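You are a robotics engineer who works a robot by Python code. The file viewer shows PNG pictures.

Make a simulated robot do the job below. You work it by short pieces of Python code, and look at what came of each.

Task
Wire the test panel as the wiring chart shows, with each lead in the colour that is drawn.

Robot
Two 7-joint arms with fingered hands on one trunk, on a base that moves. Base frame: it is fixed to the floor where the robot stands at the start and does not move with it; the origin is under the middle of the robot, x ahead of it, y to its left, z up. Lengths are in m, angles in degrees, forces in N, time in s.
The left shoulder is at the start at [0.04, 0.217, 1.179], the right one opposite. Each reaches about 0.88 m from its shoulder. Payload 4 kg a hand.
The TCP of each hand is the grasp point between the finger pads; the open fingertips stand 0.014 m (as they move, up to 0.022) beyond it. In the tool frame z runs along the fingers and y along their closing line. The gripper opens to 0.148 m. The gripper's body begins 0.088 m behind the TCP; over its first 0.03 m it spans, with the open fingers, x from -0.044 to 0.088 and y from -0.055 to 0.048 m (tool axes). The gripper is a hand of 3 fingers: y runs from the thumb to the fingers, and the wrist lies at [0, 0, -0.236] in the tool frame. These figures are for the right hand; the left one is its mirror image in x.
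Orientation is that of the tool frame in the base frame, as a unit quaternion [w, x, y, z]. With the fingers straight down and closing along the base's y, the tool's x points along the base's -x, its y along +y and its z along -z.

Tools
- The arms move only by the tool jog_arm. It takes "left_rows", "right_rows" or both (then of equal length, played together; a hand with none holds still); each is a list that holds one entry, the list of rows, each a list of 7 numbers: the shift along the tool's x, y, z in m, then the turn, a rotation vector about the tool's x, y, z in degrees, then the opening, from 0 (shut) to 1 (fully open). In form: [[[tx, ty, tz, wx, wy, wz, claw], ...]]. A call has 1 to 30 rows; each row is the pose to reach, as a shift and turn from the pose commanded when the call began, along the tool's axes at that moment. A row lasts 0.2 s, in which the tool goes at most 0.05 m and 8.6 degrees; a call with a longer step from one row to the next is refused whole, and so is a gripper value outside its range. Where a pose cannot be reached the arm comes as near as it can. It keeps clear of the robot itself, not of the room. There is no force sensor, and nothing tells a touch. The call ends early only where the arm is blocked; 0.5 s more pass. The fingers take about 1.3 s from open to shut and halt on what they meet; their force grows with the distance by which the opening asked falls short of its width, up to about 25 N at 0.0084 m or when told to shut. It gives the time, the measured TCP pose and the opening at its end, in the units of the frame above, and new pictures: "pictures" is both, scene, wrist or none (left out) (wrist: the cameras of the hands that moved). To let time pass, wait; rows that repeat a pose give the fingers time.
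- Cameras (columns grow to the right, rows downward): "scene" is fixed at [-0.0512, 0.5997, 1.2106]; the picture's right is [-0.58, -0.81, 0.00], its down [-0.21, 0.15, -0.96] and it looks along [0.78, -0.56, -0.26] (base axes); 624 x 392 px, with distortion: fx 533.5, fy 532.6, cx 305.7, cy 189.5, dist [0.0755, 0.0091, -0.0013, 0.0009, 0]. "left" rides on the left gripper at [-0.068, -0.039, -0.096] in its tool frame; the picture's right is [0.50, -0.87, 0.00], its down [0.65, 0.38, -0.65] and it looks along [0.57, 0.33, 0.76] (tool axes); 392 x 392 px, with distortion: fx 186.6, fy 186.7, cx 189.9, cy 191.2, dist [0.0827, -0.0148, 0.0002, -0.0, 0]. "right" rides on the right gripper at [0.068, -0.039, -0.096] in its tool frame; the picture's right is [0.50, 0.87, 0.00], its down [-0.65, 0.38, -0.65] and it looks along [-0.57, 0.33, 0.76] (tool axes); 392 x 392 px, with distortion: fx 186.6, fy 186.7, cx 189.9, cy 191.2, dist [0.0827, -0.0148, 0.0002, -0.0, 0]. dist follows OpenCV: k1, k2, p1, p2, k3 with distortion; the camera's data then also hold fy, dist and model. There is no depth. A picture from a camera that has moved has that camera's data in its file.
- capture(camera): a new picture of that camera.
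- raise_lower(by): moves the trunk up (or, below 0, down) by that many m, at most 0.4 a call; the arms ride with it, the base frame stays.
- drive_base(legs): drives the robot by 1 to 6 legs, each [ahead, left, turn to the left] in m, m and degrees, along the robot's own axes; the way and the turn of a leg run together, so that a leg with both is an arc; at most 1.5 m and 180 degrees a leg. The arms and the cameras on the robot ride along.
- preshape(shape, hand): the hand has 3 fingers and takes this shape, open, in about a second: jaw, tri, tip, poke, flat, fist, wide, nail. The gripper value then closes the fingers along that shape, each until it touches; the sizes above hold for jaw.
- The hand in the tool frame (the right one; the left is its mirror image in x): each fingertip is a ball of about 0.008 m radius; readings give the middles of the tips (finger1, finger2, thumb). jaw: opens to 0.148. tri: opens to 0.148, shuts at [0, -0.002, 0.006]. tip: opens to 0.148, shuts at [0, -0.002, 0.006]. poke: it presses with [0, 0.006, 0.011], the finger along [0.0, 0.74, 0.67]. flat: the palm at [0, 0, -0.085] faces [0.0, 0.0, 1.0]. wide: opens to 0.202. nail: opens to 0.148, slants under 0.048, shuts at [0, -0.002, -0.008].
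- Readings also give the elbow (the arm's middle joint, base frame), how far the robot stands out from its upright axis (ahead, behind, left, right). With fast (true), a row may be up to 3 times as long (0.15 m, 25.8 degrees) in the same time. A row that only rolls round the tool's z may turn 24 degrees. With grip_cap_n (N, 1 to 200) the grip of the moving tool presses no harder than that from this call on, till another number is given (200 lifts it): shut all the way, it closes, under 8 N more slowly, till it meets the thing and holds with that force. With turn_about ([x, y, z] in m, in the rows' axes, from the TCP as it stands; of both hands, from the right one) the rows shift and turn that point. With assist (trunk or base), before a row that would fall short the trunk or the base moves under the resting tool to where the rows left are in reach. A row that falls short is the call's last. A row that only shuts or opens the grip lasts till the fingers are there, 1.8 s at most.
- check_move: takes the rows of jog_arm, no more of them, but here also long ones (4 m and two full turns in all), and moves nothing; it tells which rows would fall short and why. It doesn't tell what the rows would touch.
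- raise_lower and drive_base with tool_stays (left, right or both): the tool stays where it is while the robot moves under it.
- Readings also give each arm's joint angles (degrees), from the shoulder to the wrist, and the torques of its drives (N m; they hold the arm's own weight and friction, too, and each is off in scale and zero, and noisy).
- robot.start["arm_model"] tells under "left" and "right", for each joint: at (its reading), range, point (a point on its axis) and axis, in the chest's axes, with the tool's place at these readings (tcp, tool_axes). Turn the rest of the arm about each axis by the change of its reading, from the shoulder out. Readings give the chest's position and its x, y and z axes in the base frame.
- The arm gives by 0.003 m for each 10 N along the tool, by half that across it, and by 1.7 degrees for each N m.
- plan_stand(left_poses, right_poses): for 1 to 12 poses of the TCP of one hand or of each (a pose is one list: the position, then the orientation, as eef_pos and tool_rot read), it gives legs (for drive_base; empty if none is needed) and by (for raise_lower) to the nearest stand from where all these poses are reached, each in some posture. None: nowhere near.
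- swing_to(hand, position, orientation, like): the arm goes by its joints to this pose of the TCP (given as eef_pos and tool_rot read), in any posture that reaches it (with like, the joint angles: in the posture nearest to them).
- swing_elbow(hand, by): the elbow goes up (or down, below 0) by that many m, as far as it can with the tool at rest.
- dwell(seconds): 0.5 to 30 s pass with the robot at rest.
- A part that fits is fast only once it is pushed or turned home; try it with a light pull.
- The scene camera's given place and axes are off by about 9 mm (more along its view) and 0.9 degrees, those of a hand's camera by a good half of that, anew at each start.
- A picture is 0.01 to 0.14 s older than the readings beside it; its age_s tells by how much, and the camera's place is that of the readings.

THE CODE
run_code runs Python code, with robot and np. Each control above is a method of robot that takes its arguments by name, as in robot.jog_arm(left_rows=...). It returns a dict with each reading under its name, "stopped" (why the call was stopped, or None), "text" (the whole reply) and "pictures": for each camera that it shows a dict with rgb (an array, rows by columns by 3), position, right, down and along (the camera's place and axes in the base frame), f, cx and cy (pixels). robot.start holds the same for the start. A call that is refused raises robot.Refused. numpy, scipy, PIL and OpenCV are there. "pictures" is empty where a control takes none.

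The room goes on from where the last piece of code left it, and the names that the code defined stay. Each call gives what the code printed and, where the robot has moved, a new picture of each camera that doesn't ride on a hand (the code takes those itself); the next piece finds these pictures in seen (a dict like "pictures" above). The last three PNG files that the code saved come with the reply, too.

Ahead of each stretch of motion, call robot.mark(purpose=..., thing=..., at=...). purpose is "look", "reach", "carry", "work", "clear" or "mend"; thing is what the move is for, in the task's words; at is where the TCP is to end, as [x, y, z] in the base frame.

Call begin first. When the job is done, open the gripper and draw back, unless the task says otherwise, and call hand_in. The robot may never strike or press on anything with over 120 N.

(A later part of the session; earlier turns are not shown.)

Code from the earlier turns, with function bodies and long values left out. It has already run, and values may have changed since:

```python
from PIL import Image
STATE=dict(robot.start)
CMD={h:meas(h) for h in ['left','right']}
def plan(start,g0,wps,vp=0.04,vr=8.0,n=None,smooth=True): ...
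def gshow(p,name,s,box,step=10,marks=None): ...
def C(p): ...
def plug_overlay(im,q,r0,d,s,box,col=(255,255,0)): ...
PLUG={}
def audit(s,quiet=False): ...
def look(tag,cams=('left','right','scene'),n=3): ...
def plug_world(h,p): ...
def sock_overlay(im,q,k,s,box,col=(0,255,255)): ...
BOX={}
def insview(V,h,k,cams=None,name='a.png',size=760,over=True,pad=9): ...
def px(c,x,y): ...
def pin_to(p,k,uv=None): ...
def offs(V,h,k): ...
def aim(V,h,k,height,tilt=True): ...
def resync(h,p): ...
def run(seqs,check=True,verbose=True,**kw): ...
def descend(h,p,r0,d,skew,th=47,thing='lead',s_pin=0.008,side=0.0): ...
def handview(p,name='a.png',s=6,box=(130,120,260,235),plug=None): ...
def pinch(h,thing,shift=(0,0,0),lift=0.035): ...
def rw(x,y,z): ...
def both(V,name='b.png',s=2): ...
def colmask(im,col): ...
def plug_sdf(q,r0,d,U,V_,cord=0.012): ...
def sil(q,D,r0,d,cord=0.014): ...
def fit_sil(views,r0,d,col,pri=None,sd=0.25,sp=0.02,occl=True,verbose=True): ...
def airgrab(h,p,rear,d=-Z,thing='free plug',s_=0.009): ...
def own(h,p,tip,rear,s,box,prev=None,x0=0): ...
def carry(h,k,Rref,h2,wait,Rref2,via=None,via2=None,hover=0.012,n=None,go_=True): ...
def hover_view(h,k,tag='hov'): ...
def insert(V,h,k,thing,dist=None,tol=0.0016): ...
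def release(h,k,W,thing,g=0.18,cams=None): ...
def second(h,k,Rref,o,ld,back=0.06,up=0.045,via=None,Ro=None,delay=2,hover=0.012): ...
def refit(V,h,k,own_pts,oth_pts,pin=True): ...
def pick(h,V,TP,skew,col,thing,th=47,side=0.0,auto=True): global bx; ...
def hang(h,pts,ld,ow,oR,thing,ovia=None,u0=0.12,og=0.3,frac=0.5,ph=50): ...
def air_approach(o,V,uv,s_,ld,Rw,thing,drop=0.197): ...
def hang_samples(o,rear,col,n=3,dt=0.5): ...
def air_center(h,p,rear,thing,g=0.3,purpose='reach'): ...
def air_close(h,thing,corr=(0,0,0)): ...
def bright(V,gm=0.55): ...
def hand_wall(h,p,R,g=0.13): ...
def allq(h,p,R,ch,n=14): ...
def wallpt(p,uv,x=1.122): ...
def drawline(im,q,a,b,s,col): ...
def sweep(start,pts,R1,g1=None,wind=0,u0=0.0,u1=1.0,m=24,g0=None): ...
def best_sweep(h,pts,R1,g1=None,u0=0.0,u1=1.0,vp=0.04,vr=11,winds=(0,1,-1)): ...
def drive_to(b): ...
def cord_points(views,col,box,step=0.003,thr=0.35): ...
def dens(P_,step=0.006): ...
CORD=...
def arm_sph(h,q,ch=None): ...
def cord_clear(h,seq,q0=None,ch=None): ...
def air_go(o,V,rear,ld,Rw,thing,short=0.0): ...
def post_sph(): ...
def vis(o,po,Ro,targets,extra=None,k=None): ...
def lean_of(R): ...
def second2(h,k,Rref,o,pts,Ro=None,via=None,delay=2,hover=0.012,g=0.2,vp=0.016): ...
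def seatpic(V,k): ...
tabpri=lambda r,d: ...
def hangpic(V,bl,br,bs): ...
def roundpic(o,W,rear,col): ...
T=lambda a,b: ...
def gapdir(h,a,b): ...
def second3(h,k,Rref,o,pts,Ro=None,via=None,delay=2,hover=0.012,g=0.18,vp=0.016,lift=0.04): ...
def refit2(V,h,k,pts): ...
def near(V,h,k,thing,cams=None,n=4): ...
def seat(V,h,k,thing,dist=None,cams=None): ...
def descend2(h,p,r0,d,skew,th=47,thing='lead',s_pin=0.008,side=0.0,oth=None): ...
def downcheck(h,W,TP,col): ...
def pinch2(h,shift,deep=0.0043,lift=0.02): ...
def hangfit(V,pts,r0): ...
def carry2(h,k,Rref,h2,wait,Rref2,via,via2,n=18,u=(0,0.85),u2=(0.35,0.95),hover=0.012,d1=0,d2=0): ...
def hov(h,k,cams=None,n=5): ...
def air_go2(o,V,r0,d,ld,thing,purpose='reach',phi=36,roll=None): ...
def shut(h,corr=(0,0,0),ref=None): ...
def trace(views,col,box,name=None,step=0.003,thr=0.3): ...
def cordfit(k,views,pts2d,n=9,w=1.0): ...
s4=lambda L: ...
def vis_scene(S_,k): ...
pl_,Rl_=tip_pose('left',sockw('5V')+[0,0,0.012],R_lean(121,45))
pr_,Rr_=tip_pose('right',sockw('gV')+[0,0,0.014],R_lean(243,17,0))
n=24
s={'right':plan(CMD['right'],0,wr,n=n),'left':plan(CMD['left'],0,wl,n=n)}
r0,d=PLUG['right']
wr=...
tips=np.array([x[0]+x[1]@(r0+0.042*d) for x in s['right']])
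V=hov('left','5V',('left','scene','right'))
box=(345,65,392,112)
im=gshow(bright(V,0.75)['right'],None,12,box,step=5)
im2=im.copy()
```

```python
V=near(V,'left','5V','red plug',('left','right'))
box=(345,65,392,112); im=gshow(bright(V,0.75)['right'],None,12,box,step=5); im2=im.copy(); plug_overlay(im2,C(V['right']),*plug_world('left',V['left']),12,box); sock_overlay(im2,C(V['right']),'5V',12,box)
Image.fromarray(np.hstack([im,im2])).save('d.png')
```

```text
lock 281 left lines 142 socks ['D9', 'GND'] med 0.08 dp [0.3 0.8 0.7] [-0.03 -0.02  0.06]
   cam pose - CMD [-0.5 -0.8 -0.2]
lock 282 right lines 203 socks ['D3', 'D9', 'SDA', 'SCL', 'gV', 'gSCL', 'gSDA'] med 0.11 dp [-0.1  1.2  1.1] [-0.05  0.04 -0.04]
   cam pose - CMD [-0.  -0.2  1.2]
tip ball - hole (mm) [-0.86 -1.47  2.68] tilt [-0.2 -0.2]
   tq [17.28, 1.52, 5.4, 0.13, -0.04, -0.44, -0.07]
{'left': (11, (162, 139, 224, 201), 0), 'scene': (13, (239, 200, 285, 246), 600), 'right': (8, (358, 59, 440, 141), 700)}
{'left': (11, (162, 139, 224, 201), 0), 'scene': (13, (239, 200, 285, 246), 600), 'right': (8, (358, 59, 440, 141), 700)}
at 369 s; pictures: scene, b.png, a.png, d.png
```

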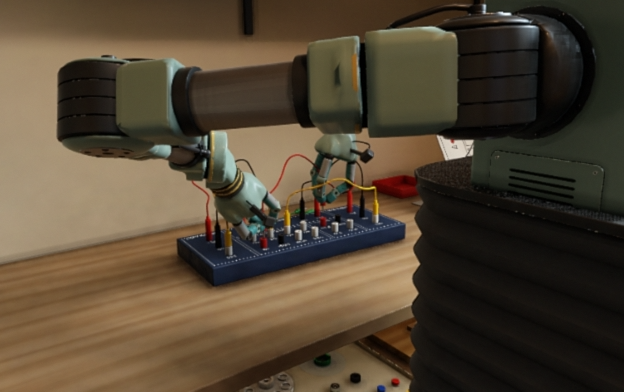

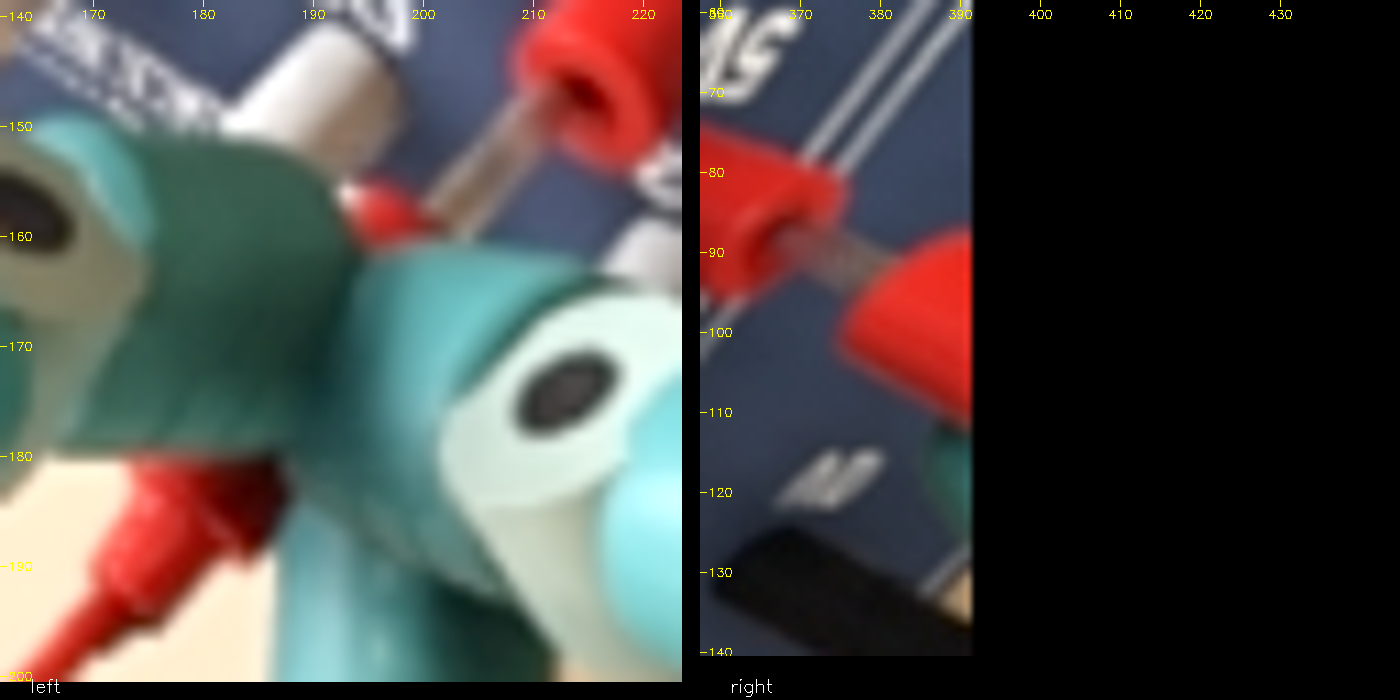

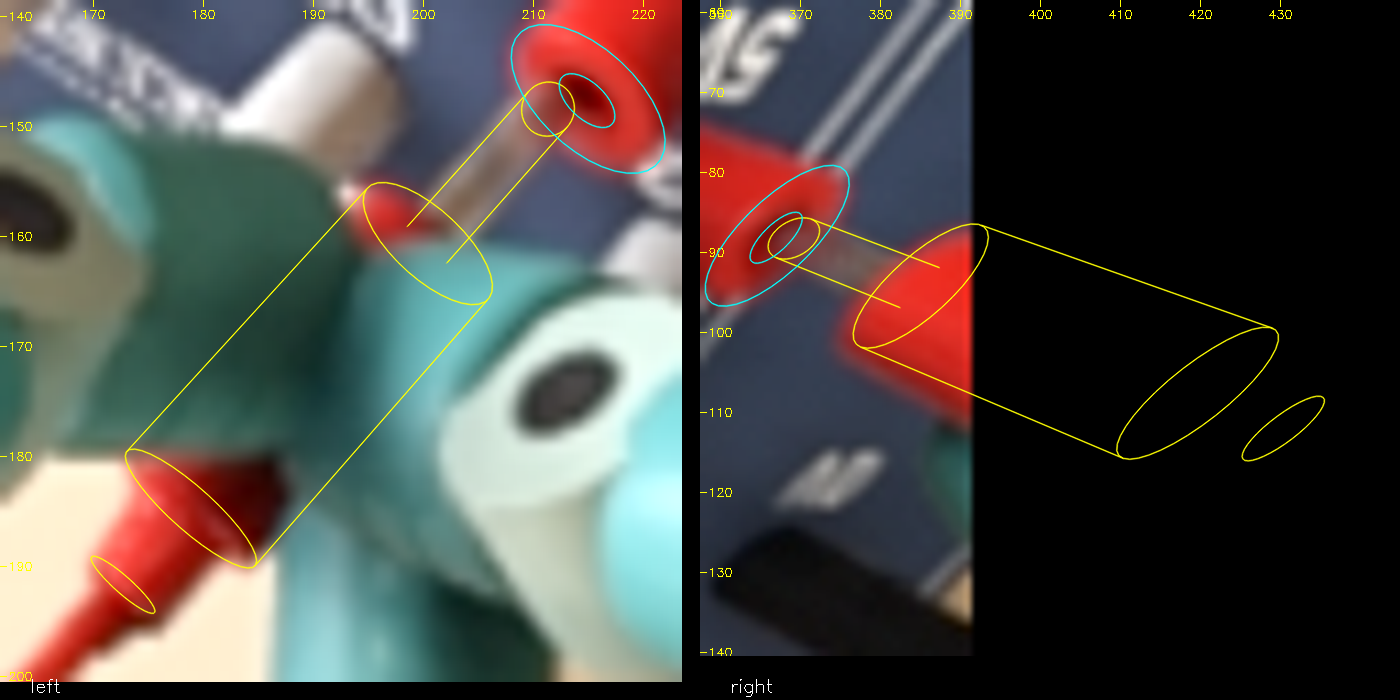

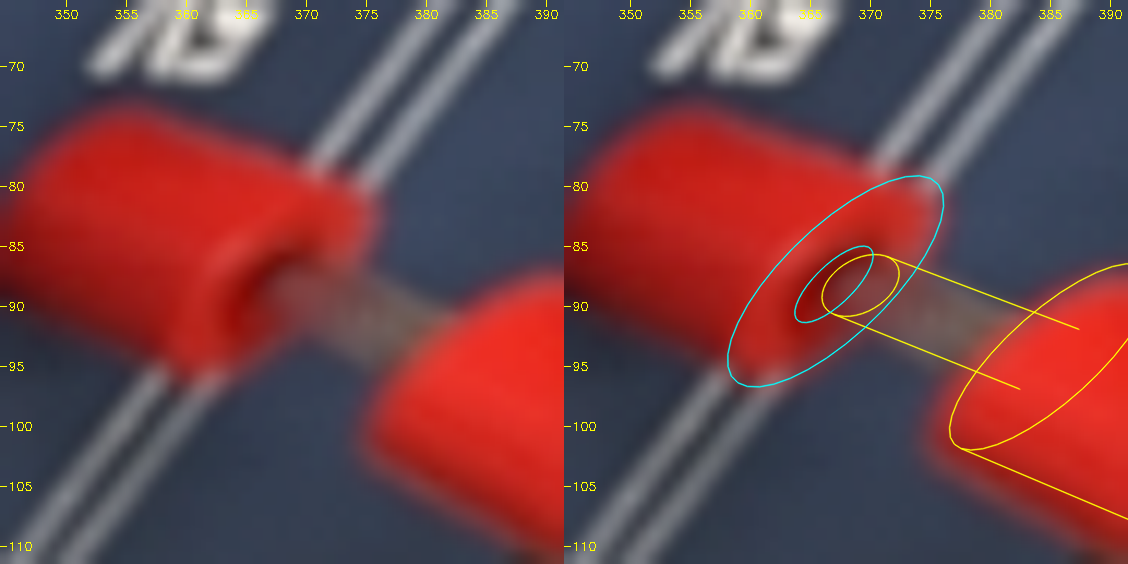

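```python
BOX['right']=(12,box,0); pin_to(V['left'],'5V',np.array(px('left',586,97)))
refit2(V,'left','5V',{'left':{'tip':(547,113),'rear':(190,511),'relief':(127,598)},'right':{'tip':(302,292),'front':(462,362),'axis':(564,409)}})
```

```text
left socket residual [-0.  0.]
rear [ 0.7 13.8  1.5] d [-0.032 -0.741  0.671] phi 47.9 tipball [ -0.5 -16.   28.4] sd 0.23 res [ 0.5 -0.5  0.1  1.  -0.5 -0.7 -1.2 -0.4  2.2  1.4  0.2 -0.8  0.2 -0.4 -0.3 -0.3  0.6  0.4  0.4]
tip ball - hole (mm) [-0.56 -1.21  2.87] tilt [-2.1  0.5]
at 369 s; pictures: none, as the robot has not moved
```

```python
def enter(V,h,k,thing):
    e,d=offs(V,h,k); tl=np.hypot(*d[:2])>0.026
    pa,Ra=aim(V,h,k,0.003,tilt=tl); robot.mark(purpose='work',thing=thing,at=list(pa-[0,0,0.018]))
    run({h:[(pa-[0,0,dz],Ra,0) for dz in ((0,0,0.001,0.003,0.005,0.007) if tl or np.hypot(*e[:2])>0.001 else (0,0.001,0.003,0.005,0.007))]},verbose=False)
    W=look('in',(h,),n=2); e,d=offs(W,h,k); print('   tips',STATE[h+'_fingertips'],'tq',STATE[h+'_joint torques']); return W,e
W,ok=seat(V,'left','5V','red plug',dist=0.0235)
```

```text
tip ball - hole (mm) [-0.56 -1.21  2.87] tilt [-2.1  0.5]
lock 283 left lines 135 socks ['D9', 'gSDA'] med 0.08 dp [-0.7 -1.3 -0.4] [-0.01  0.02 -0.04]
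   cam pose - CMD [-0.2 -0.4  1.2]
tip ball - hole (mm) [ 0.33  0.36 -2.66] tilt [ 0.2 -0.1]
   tips [[-0.0088, 0.0022, 0.0027], [0.0098, 0.0015, 0.0023], [-0.0004, -0.0027, -0.0004]] tq [14.67, 1.48, 4.37, 0.72, 0.1, 0.01, -0.01]
lock 284 left lines 129 socks ['D9', 'SCL', 'gV'] med 0.07 dp [ 0.5  0.7 -0.1] [0.05 0.05 0.03]
   cam pose - CMD [-0.4  0.2 10. ]
lock 285 right lines 204 socks ['D3', 'D9', 'SDA', 'SCL', 'gV', 'gSCL', 'gSDA'] med 0.11 dp [0.7 0.9 0.1] [-0.05  0.07 -0.1 ]
   cam pose - CMD [-1.1  0.2  1.6]
tip ball - hole (mm) [  0.46   0.76 -17.3 ] tilt [ 0.8 -0.5]
   tips [[-0.0091, 0.0042, 0.0024], [0.0098, 0.0015, 0.0023], [-0.0005, -0.0026, -0.001]] tq [8.0, 0.13, 0.71, -1.35, -0.25, 1.61, 0.13]
{'left': (9, (160, 140, 222, 202), 0), 'scene': (13, (239, 200, 285, 246), 600), 'right': (8, (340, 58, 410, 128), 600)}
give [-0.4  0.2 10. ]
at 372 s; pictures: scene, a.png
```

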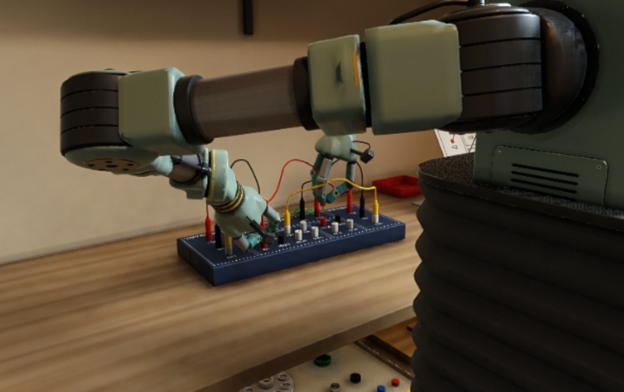

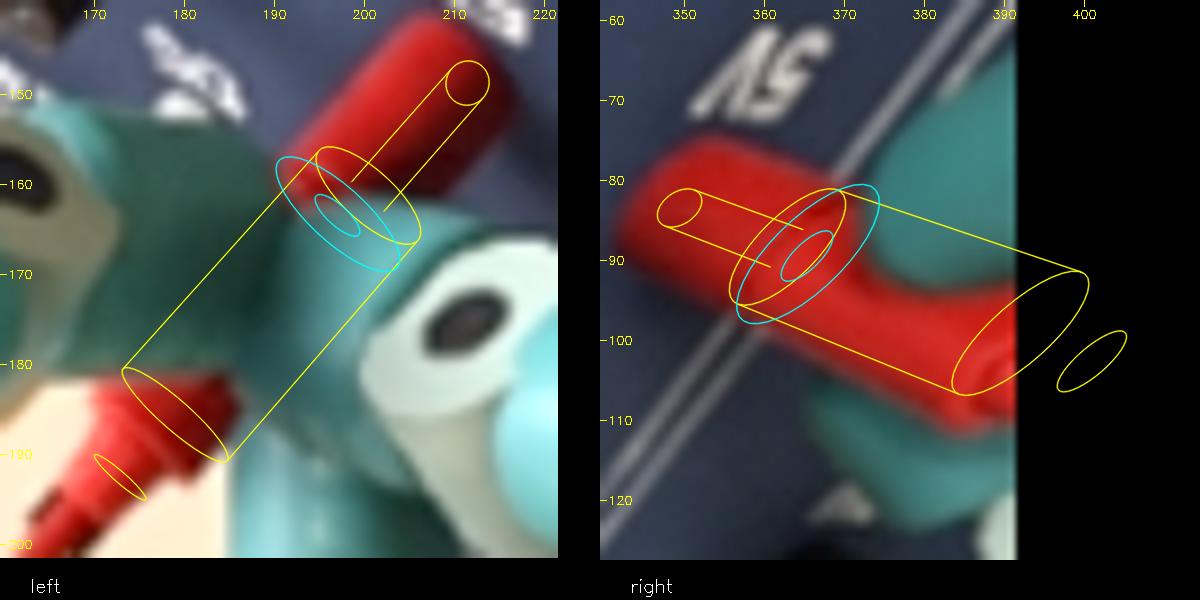

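```python
V=release('left','5V',W,'red plug',0.2,('left','right')); resync('right',V['right']); seatpic(V,'5V'); print(STATE['left_fingertips'])
V=look('hov',('right','left','scene'),n=5); offs(V,'right','gV'); BOX.clear()
insview(bright(V,0.75),'right','gV',['right','left','scene'],'b.png',size=600,over=False); insview(bright(V,0.75),'right','gV',['right','left','scene'],size=600)
```

```text
lock 286 left lines 133 socks ['D3', 'SCL', 'gSCL'] med 0.08 dp [-1.1  1.4 -0.6] [0.1  0.04 0.04]
   cam pose - CMD [-0.2 -1.  -0. ]
lock 287 right lines 201 socks ['D3', 'D9', 'SDA', 'SCL', 'gV', 'gSCL', 'gSDA'] med 0.11 dp [ 1.  -0.5  0.5] [-0.06  0.03  0.05]
   cam pose - CMD [-0.  -0.4  1.3]
[[-0.0209, 0.012, 0.0064], [0.02, 0.0121, 0.0059], [-0.0007, -0.023, 0.0063]]
lock 288 right lines 201 socks ['D3', 'D9', 'SDA', 'SCL', 'gV', 'gSCL', 'gSDA'] med 0.11 dp [ 1.  -0.5  0.5] [-0.06  0.04  0.05]
   cam pose - CMD [ 0.  0. -0.]
lock 289 left lines 132 socks ['D3', 'SCL', 'gSCL'] med 0.08 dp [-1.1  1.4 -0.6] [0.1  0.04 0.04]
   cam pose - CMD [ 0. -0. -0.]
tip ball - hole (mm) [-0.06 -0.55 15.25] tilt [-0.  -0.3]
{'right': (8, (148, 135, 220, 207), 0), 'left': (10, (46, 101, 104, 159), 600), 'scene': (13, (300, 181, 344, 225), 1200)}
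{'right': (8, (148, 135, 220, 207), 0), 'left': (10, (46, 101, 104, 159), 600), 'scene': (13, (300, 181, 344, 225), 1200)}
at 374 s; pictures: scene, seat.png, b.png, a.png
```

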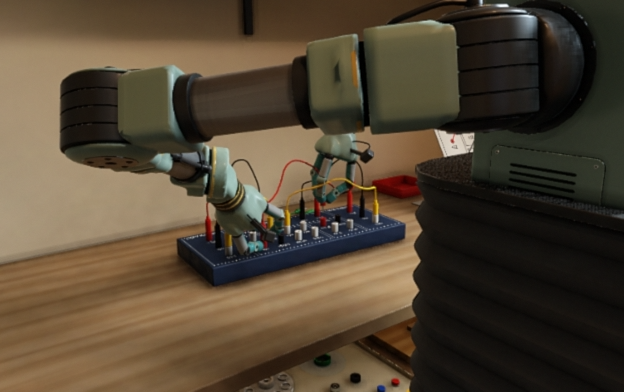

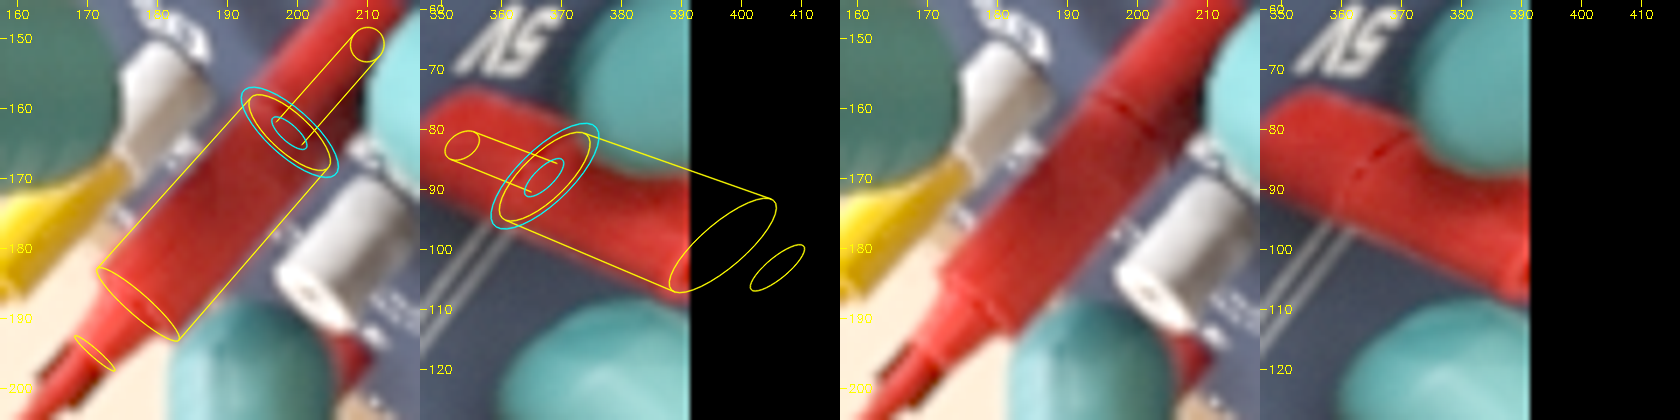

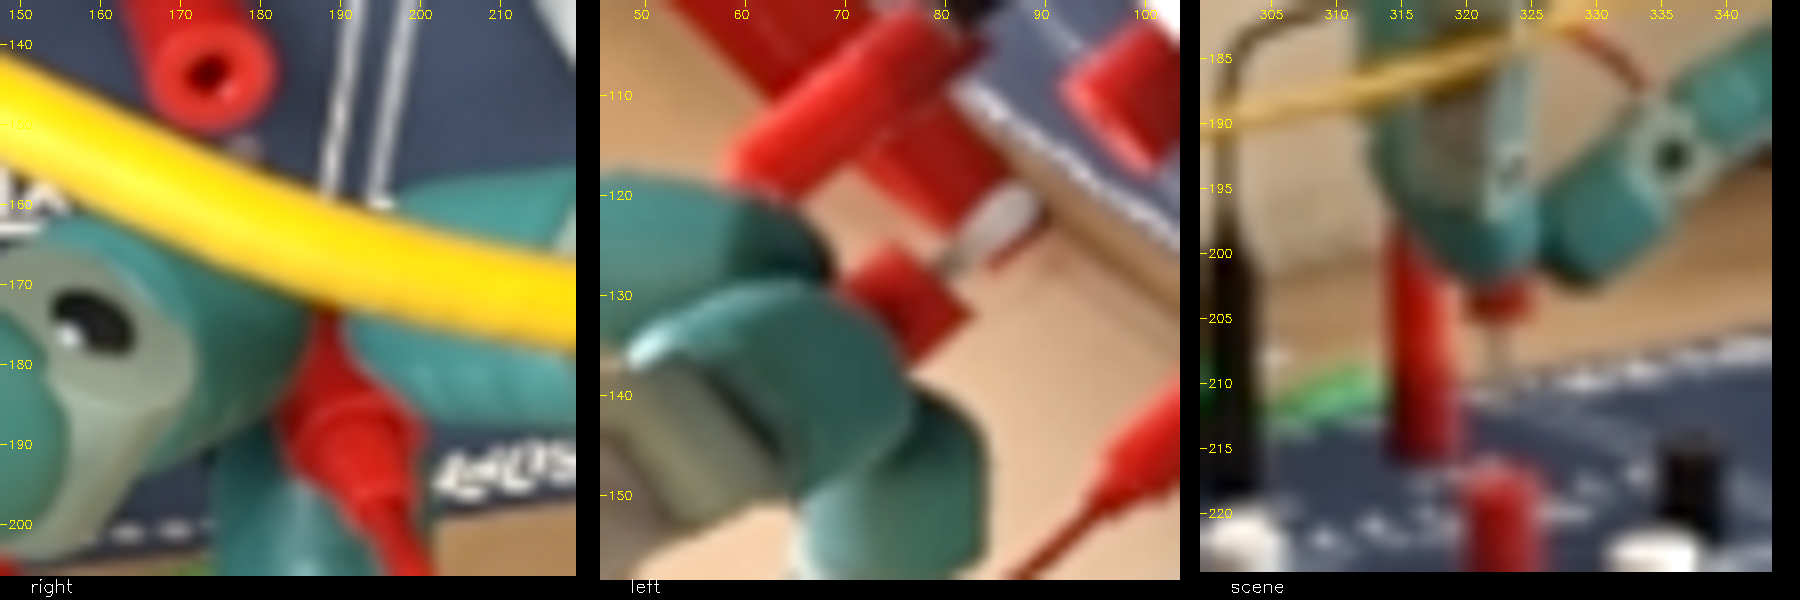

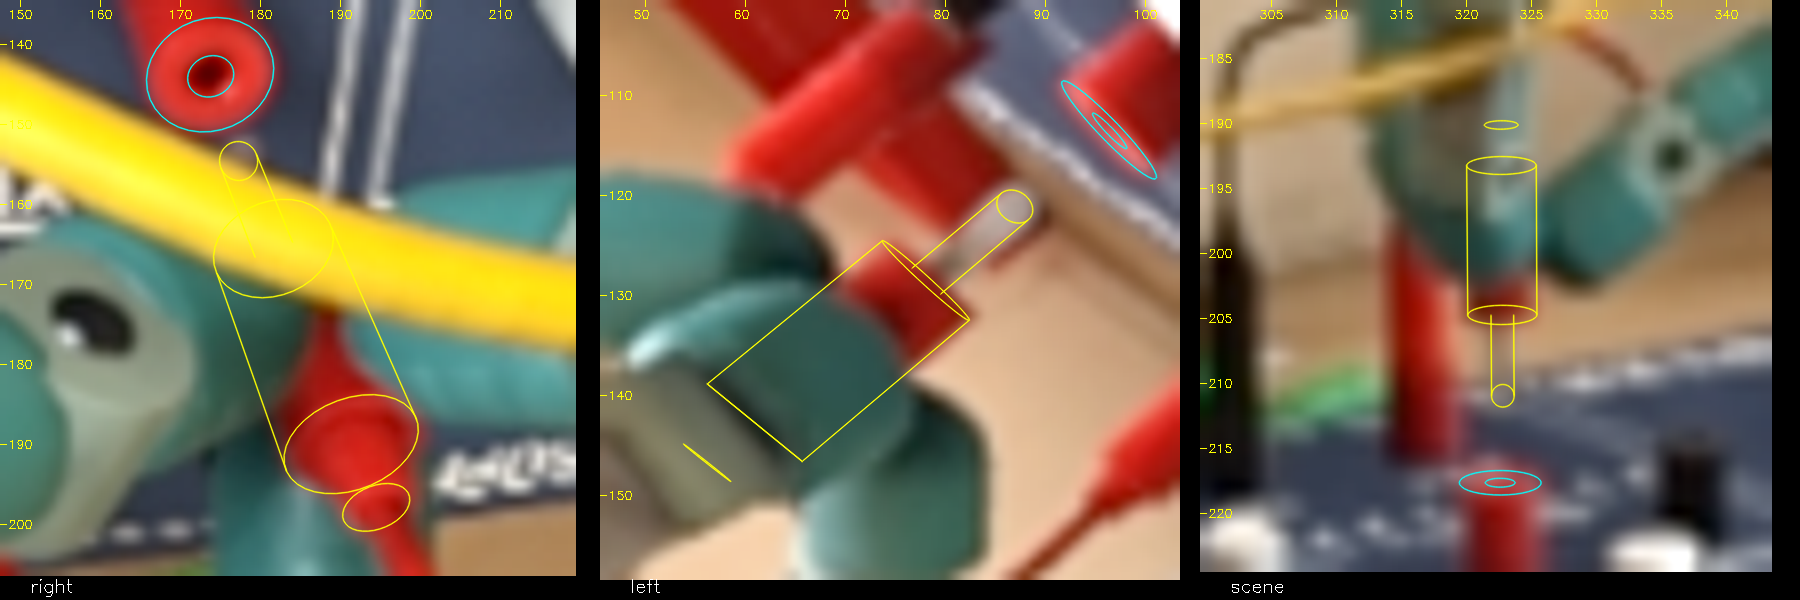

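```python
import inspect
print(dict(BOX))
pin_to(V['right'],'gV',np.array(px('right',210,73)))
refit2(V,'right','gV',{'right':{'tip':(243,155),'rear':(352,443),'relief':(376,503)},'left':{'tip':(1015,209),'front':(930,281)},'scene':{'front':(1499,313),'axis':(1498,365)}})
insview(bright(V,0.75),'right','gV',['right','left','scene'],size=600)
both(V,'c.png')
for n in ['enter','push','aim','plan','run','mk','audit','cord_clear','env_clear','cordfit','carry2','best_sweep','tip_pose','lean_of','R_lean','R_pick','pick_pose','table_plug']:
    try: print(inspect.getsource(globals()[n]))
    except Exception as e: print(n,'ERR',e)
```

```text
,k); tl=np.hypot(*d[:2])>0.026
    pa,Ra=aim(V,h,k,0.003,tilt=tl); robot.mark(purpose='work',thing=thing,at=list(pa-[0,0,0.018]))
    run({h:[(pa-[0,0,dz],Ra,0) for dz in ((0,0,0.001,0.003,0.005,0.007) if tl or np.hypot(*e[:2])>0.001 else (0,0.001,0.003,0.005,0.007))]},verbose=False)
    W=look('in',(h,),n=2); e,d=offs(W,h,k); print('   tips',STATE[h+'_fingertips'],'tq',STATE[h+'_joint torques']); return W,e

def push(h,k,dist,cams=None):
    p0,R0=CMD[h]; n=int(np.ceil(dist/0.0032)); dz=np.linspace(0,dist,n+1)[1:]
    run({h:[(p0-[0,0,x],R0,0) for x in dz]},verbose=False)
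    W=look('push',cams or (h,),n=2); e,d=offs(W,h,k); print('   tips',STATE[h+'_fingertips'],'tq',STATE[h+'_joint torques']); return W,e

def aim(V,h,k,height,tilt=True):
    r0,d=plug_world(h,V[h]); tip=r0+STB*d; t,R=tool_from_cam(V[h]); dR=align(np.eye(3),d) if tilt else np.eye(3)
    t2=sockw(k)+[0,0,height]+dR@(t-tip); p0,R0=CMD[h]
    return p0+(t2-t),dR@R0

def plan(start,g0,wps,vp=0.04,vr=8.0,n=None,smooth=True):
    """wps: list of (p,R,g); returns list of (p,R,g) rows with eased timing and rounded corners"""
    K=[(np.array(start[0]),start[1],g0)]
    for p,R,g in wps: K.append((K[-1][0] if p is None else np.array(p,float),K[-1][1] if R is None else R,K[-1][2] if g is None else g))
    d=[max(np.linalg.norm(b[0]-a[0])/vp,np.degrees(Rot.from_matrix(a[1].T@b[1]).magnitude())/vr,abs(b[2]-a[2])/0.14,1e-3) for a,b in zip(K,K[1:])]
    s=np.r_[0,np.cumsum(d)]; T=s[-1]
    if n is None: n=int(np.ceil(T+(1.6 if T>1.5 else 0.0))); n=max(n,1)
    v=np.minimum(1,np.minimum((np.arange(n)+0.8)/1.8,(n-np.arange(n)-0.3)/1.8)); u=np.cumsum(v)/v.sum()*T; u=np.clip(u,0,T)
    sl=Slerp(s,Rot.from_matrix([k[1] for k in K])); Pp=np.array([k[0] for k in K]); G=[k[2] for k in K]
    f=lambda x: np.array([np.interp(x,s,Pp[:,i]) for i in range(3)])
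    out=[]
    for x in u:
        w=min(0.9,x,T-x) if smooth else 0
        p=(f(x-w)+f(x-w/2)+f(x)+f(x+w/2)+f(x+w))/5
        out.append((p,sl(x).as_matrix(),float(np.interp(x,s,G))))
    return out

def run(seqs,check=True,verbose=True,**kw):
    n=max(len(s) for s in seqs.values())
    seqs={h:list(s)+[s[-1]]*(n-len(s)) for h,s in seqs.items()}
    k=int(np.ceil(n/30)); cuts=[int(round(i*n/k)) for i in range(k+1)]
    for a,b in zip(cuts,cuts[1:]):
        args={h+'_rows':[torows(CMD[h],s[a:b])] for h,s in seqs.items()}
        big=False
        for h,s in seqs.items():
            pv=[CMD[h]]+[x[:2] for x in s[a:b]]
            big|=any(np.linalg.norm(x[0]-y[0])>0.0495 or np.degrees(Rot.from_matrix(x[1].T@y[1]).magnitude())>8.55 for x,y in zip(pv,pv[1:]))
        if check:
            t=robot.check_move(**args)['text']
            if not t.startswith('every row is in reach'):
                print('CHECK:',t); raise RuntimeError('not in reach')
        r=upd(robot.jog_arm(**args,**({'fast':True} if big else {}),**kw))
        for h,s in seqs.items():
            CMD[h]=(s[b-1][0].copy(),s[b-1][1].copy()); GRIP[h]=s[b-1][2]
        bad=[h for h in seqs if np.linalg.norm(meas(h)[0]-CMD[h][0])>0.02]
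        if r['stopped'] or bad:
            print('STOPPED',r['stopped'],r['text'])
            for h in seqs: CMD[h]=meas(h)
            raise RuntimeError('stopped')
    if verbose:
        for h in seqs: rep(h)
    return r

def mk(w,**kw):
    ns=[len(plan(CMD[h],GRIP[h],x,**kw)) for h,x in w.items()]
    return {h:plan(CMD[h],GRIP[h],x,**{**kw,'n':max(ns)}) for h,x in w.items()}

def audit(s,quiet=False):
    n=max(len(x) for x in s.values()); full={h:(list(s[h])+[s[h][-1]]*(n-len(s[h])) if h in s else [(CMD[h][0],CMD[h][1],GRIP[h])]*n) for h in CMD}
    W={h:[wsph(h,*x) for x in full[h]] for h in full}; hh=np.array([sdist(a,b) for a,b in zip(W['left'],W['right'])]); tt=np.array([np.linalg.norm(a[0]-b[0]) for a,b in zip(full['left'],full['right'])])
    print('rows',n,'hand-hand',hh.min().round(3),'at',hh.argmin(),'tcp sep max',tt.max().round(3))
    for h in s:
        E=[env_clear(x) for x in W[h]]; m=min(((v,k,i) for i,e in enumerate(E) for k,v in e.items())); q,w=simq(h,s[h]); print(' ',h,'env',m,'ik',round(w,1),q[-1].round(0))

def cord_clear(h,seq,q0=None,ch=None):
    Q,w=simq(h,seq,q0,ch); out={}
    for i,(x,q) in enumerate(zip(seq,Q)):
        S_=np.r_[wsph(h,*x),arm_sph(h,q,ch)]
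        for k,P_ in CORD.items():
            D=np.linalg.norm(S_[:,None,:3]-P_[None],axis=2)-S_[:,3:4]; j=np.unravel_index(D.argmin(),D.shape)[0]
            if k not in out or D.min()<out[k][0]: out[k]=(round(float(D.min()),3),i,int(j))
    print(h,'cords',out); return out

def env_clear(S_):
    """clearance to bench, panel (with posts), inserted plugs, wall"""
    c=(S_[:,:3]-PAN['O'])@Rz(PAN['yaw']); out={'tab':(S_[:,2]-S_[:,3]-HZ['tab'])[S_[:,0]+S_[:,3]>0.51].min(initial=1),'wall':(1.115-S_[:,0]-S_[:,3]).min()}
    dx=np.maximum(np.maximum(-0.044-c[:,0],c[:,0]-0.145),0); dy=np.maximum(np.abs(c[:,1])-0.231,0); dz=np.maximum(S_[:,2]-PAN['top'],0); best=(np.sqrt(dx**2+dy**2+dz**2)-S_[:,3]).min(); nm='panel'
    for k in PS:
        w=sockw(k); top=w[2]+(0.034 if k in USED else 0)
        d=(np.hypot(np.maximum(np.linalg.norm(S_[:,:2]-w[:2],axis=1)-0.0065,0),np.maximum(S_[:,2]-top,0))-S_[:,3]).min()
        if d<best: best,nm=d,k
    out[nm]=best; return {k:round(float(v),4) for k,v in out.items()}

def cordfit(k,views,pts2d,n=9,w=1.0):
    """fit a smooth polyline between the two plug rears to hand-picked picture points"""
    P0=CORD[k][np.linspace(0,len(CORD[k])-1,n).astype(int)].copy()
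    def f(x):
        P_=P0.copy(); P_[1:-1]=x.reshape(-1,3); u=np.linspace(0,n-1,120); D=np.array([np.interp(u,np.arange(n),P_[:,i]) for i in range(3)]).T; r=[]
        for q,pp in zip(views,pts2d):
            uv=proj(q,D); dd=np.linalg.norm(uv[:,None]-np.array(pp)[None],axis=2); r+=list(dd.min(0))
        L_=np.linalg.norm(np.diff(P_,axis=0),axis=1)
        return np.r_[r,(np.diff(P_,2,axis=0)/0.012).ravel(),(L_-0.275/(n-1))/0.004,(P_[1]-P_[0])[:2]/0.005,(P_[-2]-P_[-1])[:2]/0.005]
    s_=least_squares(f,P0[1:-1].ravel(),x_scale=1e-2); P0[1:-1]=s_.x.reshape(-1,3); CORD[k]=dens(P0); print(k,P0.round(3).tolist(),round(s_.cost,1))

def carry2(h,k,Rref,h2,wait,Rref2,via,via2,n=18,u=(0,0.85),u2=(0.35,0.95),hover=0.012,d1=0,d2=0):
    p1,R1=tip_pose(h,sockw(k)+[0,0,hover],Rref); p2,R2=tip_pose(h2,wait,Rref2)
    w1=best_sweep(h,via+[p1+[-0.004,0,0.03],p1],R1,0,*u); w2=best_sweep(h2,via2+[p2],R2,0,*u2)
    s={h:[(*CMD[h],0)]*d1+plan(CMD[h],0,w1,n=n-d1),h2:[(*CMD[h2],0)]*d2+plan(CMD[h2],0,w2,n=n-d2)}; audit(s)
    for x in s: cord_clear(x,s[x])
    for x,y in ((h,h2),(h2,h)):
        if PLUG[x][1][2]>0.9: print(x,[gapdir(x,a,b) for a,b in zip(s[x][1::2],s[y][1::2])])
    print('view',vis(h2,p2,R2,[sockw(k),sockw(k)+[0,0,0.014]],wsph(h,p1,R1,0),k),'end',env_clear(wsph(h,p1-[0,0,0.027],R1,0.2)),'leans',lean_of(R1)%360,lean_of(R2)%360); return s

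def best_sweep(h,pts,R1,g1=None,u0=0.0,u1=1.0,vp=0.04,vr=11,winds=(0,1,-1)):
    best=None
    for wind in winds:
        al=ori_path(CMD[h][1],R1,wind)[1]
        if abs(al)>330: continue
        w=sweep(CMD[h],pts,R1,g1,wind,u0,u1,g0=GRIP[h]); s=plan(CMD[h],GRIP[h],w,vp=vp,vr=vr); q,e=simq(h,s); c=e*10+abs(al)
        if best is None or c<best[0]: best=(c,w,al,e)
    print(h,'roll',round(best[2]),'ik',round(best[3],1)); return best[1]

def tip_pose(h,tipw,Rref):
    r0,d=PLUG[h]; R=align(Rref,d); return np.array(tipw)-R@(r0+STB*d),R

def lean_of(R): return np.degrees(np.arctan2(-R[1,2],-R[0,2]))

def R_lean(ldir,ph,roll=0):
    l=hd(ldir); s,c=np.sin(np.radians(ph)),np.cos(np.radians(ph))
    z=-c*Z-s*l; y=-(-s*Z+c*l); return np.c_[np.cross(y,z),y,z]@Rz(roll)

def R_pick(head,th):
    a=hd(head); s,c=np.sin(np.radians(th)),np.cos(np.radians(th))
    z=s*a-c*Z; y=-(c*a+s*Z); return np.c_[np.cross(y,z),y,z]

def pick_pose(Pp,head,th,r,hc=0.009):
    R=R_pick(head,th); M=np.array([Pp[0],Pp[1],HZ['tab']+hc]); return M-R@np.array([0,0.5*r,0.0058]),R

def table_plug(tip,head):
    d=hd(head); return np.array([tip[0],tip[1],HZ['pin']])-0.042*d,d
at 374 s; pictures: a.png, c.png
```

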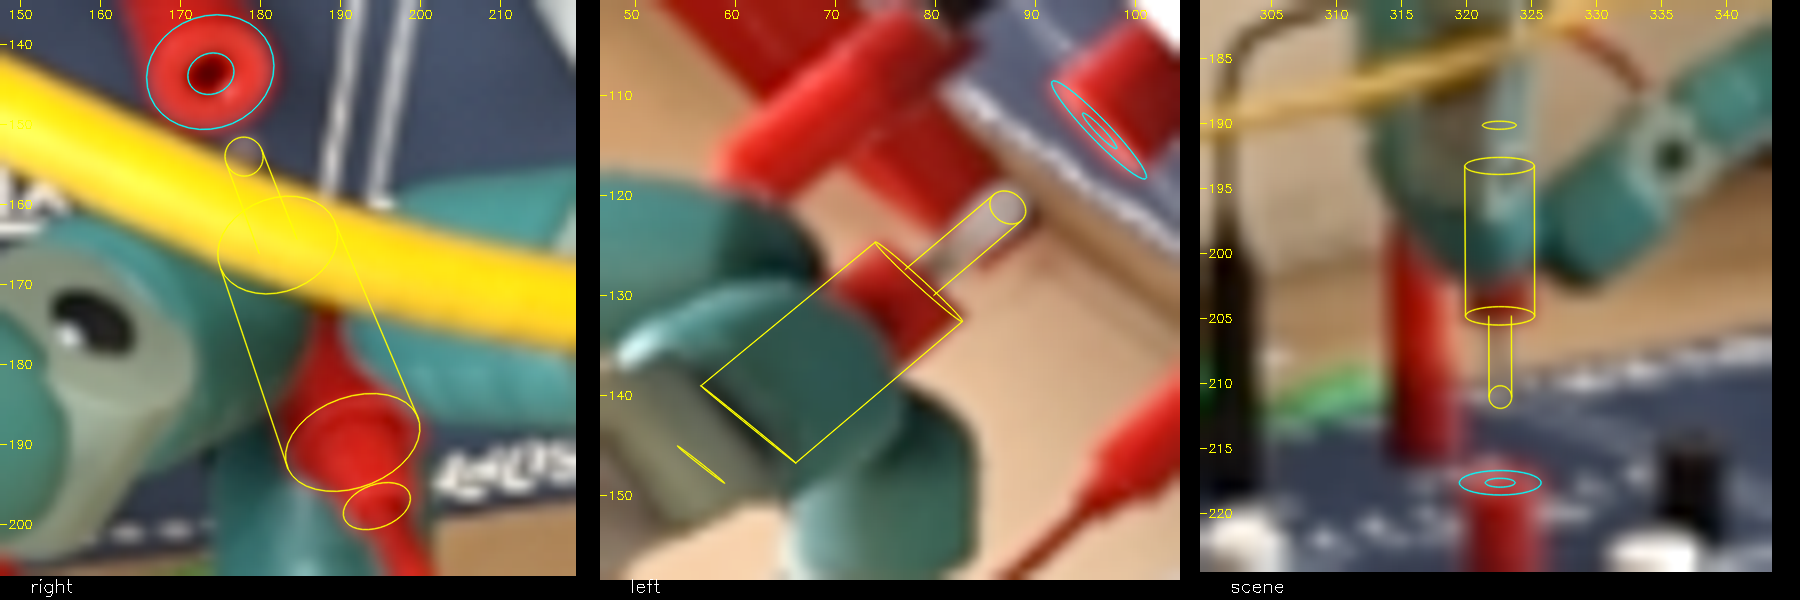

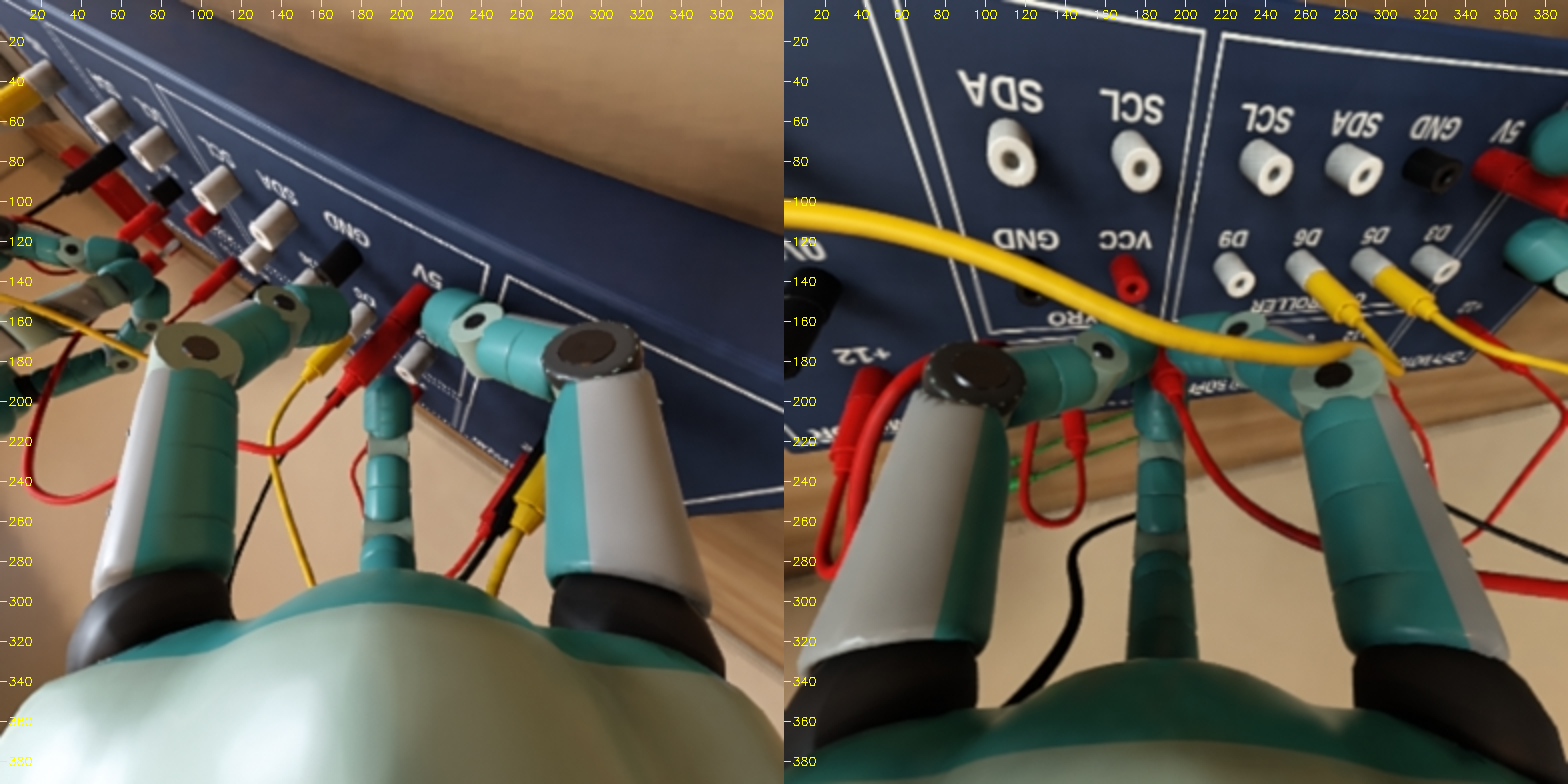

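```python
offs(V,'right','gV'); print(PLUG['right'])
V=near(V,'right','gV','red plug',('right','left'))
```

```text
tip ball - hole (mm) [-0.11  0.01 15.14] tilt [-0.6  0.3]
(array([ 0.0003,  0.0015, -0.0048]), array([-0.0262, -0.2899,  0.9567]))
lock 291 right lines 181 socks ['D3', 'SDA', 'SCL', 'gSCL', 'gSDA'] med 0.1 dp [0.  0.8 2. ] [ 0.    0.05 -0.04]
   cam pose - CMD [ 0.3  0.2 -0.9]
lock 292 left lines 131 socks ['D3', 'D9', 'SCL', 'gV', 'gSCL'] med 0.08 dp [-1.1  1.4 -0.6] [0.11 0.03 0.05]
   cam pose - CMD [0.2 0.5 0. ]
tip ball - hole (mm) [-0.04  0.2   2.49] tilt [-0.1 -0.1]
   tq [26.16, -0.32, 5.8, -1.51, -0.06, -0.33, 0.21]
{'right': (10, (154, 143, 218, 207), 0), 'left': (14, (56, 102, 104, 150), 700), 'scene': (13, (300, 181, 344, 225), 1200)}
{'right': (10, (154, 143, 218, 207), 0), 'left': (14, (56, 102, 104, 150), 700), 'scene': (13, (300, 181, 344, 225), 1200)}
at 375 s; pictures: scene, b.png, a.png
```

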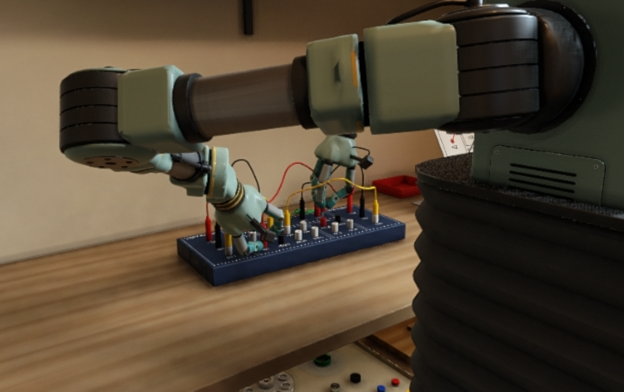

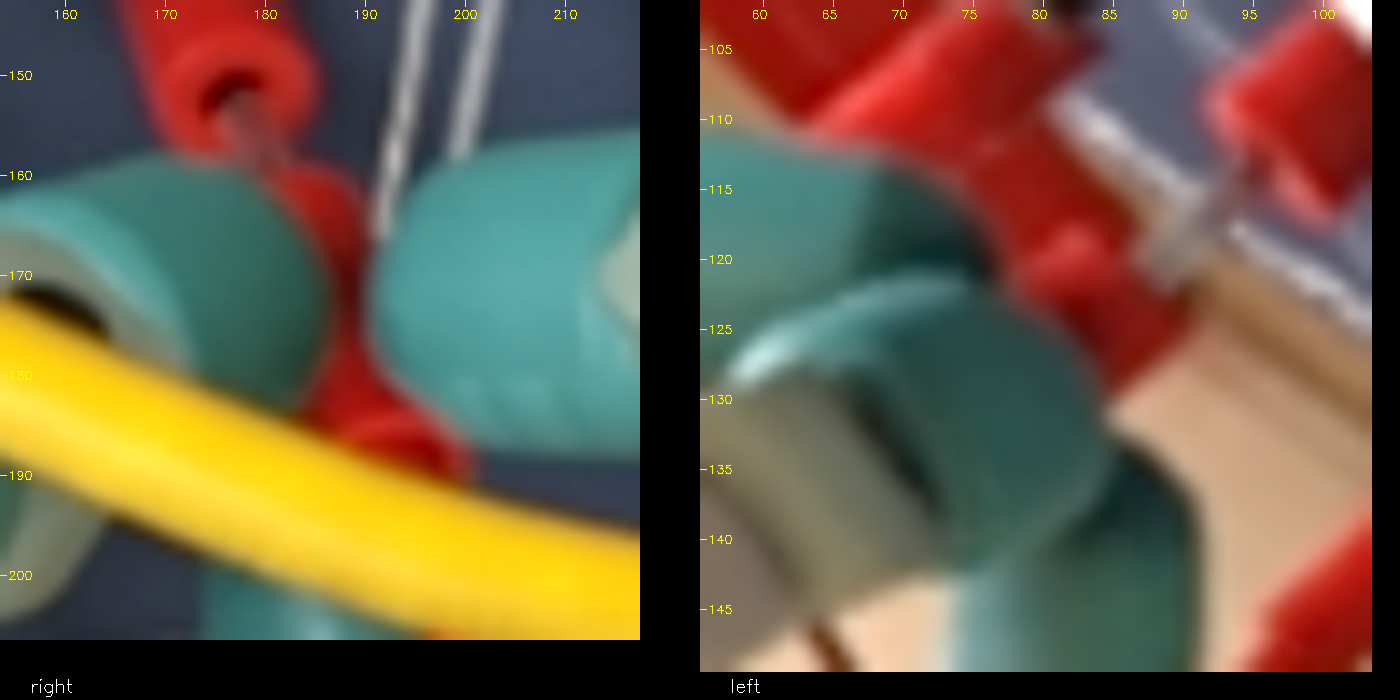

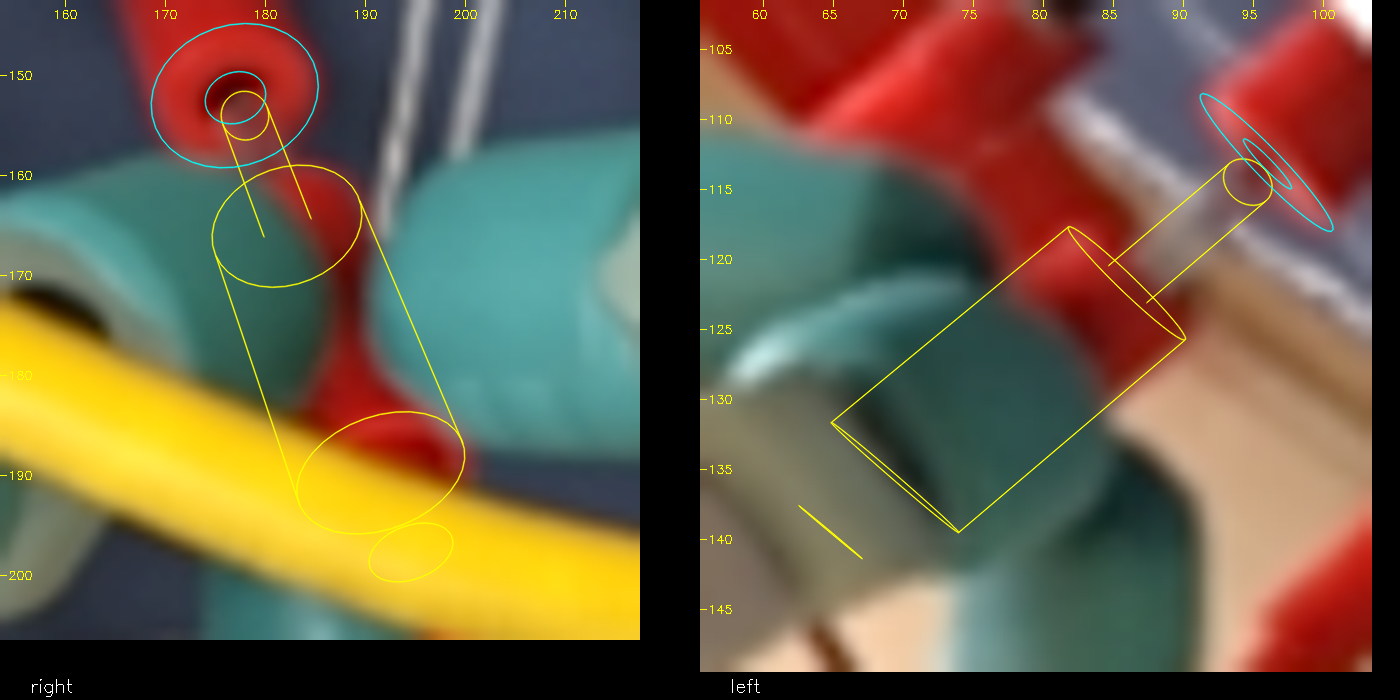

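```python
W,ok=seat(V,'right','gV','red plug',cams=('right','left')); print(ok)
```

```text
tip ball - hole (mm) [-0.04  0.2   2.49] tilt [-0.1 -0.1]
lock 293 right lines 180 socks ['D3', 'SDA', 'SCL', 'gSCL', 'gSDA'] med 0.11 dp [0.1 1.  0.8] [-0.1   0.01 -0.07]
   cam pose - CMD [-0.   0.4  0.8]
tip ball - hole (mm) [-0.3   0.28 -2.31] tilt [-0.1 -0. ]
   tips [[0.0104, 0.0036, 0.003], [-0.0109, 0.0039, 0.0034], [0.0, -0.0114, 0.0035]] tq [23.68, -1.97, 4.92, -1.7, 0.03, -0.12, 0.19]
lock 294 right lines 162 socks ['D3', 'SDA', 'SCL', 'gSCL', 'gSDA'] med 0.11 dp [-0.3  1.6 -0. ] [-0.06  0.02  0.01]
   cam pose - CMD [0.3 0.1 9.6]
lock 295 left lines 131 socks ['gSCL'] med 0.09 dp [-0.9  0.3 -0.2] [-0.12  0.08  0.07]
   cam pose - CMD [-1.3  0.1  0.9]
tip ball - hole (mm) [  0.24   0.08 -15.05] tilt [0.2 0.2]
   tips [[0.0107, 0.0046, 0.0027], [-0.0109, 0.0039, 0.0034], [-0.0001, -0.0117, 0.0021]] tq [13.05, -2.63, 0.77, -0.59, -0.48, -0.04, 0.09]
{'right': (9, (155, 145, 217, 207), 0), 'left': (13, (68, 95, 114, 141), 600), 'scene': (13, (300, 181, 344, 225), 1200)}
give [0.3 0.1 9.6]
True
at 378 s; pictures: scene, a.png
```

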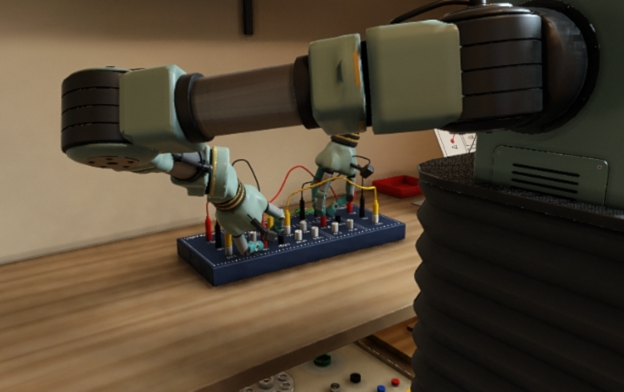

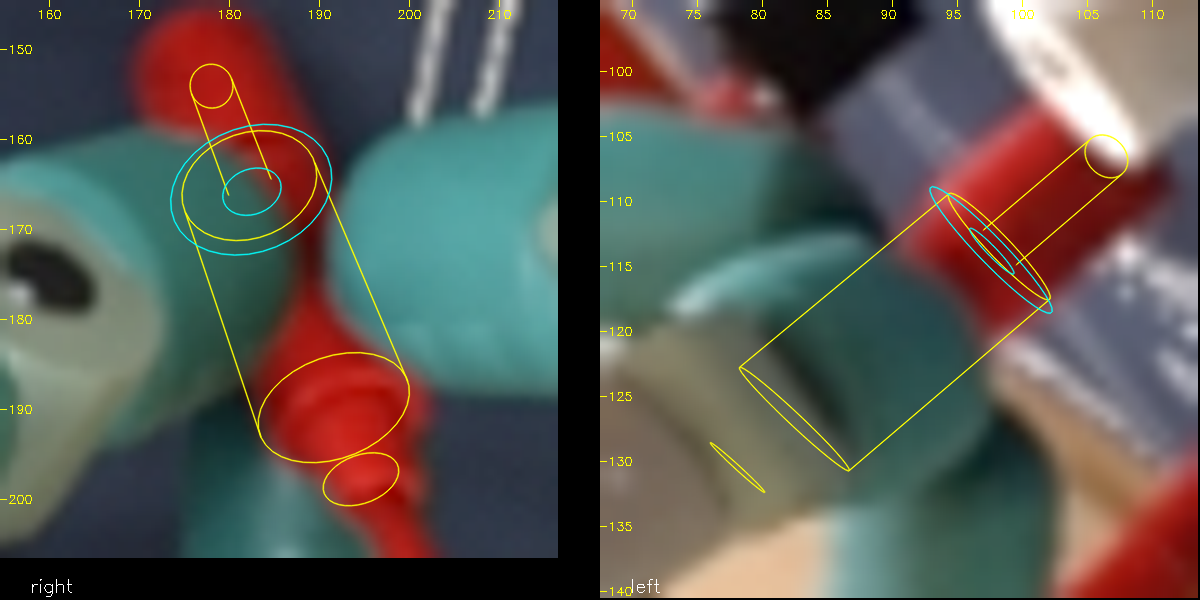

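```python
V=release('right','gV',W,'red plug',0.22,('right','left','scene')); seatpic(V,'gV'); both(V,'c.png'); print(STATE['right_fingertips'],STATE['left_fingertips'])
```

```text
lock 296 right lines 196 socks ['SDA', 'SCL', 'gSCL', 'gSDA'] med 0.12 dp [-0.1  0.1  0.5] [-0.   0.1  0. ]
   cam pose - CMD [ 0.1  0.5 -0.6]
lock 297 left lines 131 socks ['D3', 'gSCL'] med 0.09 dp [ 0.9  0.2 -0.2] [-0.05  0.12  0.08]
   cam pose - CMD [-0.1  0.6  0.4]
[[0.0205, 0.0127, 0.0058], [-0.0212, 0.0126, 0.0061], [0.0014, -0.025, 0.0062]] [[-0.0202, 0.0122, 0.0063], [0.02, 0.0121, 0.0059], [-0.0007, -0.023, 0.0063]]
at 380 s; pictures: scene, c.png
```

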